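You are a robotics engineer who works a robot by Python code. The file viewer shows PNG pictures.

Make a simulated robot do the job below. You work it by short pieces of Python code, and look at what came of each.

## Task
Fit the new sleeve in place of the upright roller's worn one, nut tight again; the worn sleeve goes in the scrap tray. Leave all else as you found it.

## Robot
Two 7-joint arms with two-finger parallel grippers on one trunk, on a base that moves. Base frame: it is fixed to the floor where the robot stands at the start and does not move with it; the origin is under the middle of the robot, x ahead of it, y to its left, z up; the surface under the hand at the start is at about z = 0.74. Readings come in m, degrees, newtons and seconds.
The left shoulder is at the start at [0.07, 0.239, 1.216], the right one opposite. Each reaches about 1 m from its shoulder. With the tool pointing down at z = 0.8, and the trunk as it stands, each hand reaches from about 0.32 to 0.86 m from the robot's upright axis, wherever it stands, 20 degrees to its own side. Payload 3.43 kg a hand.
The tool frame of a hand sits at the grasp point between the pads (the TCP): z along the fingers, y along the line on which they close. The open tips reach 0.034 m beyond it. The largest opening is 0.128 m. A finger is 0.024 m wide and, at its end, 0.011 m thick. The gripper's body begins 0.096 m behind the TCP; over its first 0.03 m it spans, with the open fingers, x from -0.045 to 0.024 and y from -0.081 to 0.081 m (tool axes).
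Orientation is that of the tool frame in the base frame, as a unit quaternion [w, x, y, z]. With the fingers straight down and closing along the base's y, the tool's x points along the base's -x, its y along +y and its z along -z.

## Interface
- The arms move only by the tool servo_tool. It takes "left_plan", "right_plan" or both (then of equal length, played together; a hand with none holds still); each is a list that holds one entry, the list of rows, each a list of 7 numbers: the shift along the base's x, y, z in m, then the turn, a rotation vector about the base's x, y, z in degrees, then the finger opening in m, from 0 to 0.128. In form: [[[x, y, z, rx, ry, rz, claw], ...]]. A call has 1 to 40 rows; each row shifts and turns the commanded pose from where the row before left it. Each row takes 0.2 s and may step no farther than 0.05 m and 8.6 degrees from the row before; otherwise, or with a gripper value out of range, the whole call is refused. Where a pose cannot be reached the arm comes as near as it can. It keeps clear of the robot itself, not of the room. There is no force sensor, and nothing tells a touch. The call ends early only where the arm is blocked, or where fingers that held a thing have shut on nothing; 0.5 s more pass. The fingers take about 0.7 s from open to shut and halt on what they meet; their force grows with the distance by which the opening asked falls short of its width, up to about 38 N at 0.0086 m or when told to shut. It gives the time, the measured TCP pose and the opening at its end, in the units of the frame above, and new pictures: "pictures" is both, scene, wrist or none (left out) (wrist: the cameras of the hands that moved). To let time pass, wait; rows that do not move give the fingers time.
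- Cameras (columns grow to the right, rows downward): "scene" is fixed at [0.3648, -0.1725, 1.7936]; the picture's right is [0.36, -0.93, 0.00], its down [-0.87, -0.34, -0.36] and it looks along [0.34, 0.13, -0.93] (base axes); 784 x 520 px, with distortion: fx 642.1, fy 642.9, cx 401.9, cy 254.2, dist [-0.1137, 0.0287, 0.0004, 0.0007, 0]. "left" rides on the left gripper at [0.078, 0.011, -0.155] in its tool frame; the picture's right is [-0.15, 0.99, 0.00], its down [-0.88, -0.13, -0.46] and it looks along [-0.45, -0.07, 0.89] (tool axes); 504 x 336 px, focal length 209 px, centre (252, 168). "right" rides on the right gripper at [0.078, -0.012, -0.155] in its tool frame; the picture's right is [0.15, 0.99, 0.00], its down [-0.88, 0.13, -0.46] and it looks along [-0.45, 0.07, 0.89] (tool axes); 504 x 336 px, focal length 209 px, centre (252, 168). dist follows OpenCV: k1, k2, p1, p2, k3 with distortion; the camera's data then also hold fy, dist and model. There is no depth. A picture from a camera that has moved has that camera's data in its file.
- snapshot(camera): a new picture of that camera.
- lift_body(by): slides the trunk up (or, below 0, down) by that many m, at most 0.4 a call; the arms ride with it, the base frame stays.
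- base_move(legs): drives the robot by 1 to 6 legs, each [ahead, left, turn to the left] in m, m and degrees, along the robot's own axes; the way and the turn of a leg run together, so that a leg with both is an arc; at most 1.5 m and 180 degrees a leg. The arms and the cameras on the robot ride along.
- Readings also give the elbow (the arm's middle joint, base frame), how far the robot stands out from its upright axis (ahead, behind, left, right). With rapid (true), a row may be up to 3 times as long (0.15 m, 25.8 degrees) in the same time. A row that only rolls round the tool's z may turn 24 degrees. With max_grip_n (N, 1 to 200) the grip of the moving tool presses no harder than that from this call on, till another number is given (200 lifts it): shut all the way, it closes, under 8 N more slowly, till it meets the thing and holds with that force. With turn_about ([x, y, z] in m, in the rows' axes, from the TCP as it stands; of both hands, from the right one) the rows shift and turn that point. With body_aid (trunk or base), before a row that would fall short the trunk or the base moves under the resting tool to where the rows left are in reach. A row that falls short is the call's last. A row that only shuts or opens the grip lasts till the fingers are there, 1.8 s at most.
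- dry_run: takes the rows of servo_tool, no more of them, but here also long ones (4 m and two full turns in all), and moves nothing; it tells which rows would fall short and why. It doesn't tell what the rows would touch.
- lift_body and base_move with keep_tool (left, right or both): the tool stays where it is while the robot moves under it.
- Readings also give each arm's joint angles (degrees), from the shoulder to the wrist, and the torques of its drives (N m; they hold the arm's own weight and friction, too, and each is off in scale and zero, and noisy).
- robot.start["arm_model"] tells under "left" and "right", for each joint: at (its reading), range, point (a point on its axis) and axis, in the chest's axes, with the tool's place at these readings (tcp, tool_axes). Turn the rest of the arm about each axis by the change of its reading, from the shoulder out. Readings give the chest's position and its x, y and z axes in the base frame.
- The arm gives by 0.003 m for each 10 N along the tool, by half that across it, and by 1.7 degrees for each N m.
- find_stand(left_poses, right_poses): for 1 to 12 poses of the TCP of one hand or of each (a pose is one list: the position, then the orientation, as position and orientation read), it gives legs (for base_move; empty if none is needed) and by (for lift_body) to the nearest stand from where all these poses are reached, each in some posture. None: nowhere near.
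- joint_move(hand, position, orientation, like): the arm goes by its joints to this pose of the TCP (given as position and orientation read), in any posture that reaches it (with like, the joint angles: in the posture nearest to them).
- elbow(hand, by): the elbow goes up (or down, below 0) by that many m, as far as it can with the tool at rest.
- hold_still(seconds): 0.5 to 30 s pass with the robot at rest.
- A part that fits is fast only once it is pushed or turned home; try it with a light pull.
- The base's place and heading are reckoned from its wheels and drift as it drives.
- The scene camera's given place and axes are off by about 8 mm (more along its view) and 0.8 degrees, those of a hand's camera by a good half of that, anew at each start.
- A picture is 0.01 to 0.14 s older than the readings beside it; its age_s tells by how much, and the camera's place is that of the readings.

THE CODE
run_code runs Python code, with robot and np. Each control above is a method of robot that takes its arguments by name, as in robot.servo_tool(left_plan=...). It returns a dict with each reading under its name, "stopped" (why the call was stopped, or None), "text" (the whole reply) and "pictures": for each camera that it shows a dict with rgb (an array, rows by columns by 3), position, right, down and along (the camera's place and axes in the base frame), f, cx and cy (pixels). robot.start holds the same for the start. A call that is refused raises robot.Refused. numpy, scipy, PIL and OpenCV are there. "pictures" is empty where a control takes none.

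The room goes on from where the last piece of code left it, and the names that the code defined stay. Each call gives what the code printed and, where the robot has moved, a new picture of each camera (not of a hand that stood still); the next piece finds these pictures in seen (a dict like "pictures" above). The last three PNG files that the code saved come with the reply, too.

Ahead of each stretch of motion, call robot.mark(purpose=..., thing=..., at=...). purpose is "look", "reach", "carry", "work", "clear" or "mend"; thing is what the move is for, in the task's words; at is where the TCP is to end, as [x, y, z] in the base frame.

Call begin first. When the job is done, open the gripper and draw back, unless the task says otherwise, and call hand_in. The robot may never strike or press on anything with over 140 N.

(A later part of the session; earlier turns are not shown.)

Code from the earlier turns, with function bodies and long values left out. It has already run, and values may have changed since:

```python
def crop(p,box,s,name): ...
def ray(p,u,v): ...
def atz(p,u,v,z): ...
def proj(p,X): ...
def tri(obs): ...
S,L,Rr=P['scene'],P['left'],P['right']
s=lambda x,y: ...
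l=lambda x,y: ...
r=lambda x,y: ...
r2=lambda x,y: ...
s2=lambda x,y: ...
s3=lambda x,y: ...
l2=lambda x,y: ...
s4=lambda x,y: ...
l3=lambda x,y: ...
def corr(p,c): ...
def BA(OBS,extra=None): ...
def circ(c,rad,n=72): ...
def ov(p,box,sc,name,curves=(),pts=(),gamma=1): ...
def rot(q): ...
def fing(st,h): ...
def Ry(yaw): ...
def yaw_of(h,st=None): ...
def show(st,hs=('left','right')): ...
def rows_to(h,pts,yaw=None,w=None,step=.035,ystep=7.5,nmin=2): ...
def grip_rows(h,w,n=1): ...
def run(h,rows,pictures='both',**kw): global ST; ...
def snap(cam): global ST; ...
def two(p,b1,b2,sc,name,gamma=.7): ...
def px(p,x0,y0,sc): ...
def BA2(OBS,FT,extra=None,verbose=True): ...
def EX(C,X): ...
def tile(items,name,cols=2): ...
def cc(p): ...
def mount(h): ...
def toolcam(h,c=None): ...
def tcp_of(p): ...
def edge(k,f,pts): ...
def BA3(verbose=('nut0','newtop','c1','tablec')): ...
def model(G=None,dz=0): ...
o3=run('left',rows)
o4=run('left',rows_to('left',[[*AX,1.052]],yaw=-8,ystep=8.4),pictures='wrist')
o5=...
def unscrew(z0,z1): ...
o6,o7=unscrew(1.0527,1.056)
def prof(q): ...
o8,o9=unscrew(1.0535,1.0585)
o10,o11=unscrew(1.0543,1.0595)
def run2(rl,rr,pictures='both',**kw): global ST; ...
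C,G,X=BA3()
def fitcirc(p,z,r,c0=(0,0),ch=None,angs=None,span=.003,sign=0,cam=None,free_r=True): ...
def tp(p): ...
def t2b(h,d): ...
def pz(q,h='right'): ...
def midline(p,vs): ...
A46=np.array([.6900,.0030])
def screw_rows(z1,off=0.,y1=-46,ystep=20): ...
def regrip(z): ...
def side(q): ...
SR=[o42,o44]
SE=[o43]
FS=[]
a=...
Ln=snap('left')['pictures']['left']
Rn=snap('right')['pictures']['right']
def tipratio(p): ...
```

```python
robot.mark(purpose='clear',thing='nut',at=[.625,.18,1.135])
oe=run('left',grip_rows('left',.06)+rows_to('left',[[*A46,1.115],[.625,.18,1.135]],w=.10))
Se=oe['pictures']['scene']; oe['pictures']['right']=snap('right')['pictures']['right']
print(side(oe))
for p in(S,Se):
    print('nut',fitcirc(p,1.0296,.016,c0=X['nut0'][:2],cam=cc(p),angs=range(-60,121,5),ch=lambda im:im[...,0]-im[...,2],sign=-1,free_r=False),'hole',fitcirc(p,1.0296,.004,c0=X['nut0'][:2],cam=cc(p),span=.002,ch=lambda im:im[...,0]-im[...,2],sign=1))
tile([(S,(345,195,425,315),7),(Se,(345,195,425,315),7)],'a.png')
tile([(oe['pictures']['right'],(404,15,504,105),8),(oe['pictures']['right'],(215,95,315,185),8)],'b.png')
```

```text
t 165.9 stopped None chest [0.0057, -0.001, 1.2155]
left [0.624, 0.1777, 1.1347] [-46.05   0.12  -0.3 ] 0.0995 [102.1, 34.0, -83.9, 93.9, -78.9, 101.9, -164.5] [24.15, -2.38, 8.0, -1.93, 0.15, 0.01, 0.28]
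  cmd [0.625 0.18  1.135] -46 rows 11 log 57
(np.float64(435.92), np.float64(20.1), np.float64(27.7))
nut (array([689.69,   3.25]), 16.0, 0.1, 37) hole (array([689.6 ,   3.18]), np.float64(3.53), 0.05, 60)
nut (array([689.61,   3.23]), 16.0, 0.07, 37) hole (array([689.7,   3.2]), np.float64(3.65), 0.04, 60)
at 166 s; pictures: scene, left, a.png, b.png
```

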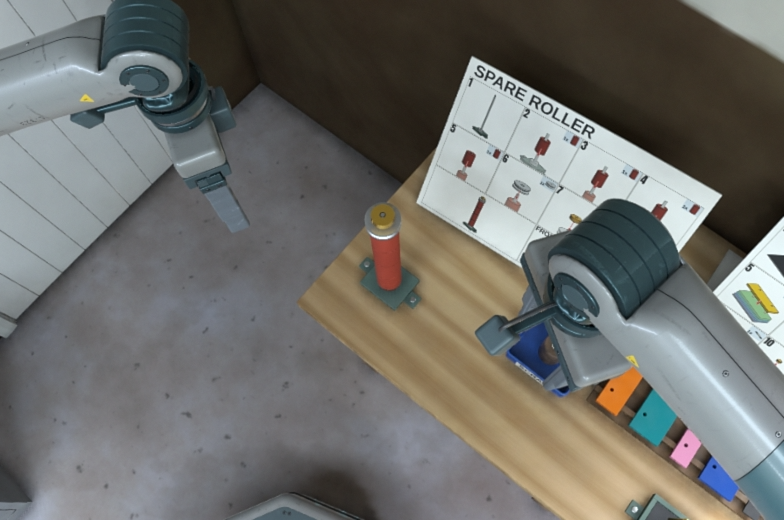

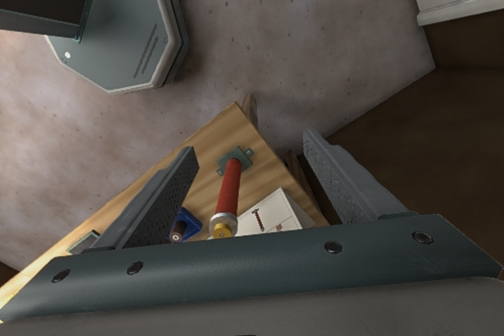

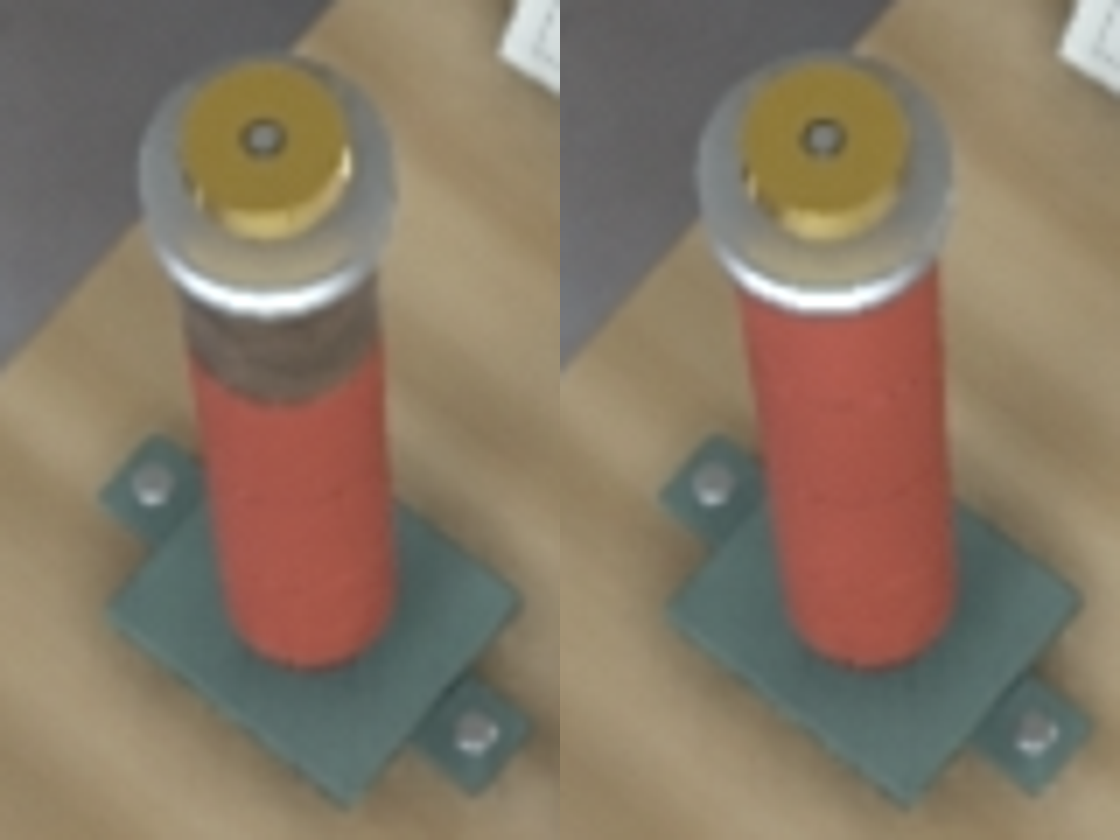

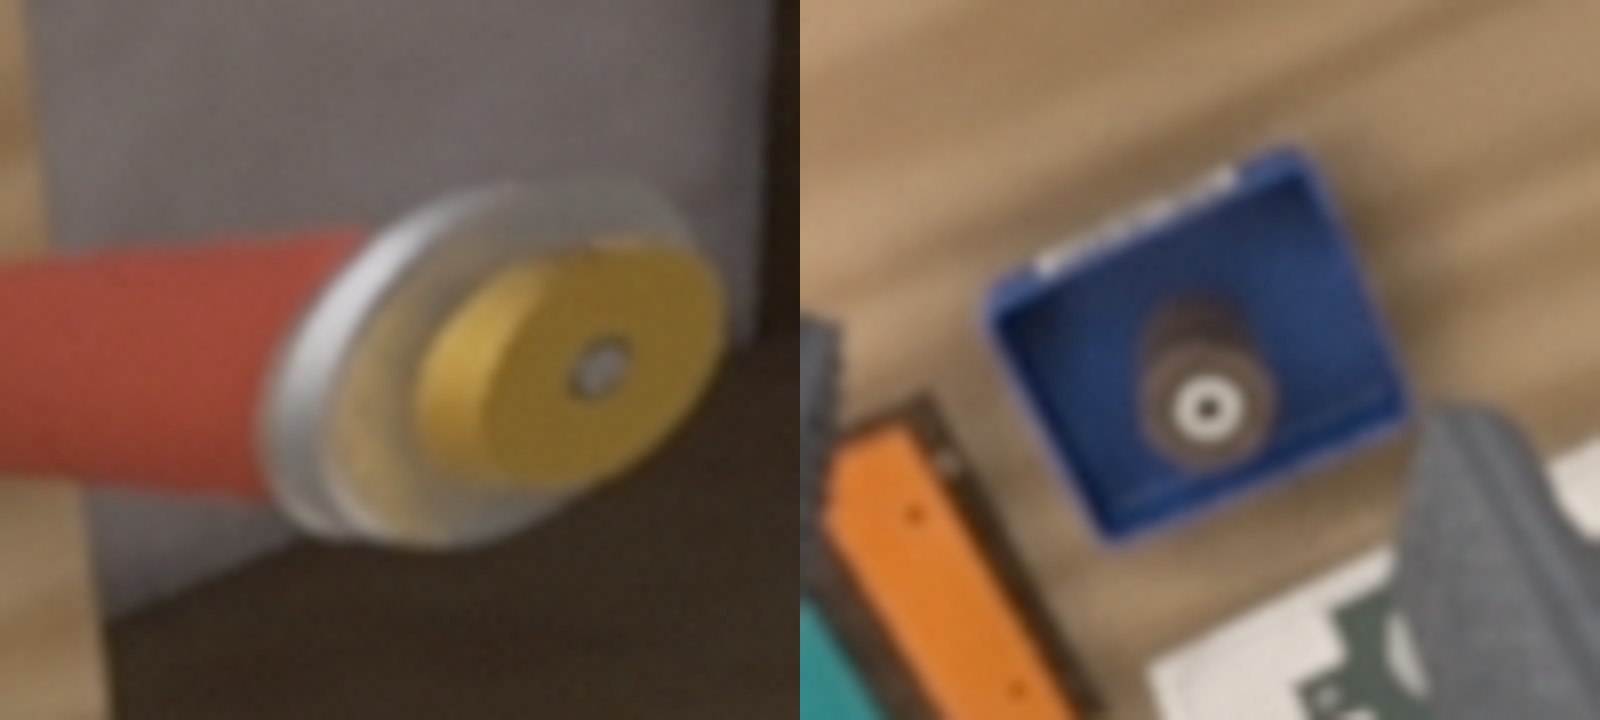

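Request:
hand_in()

```text
Handed in.
```

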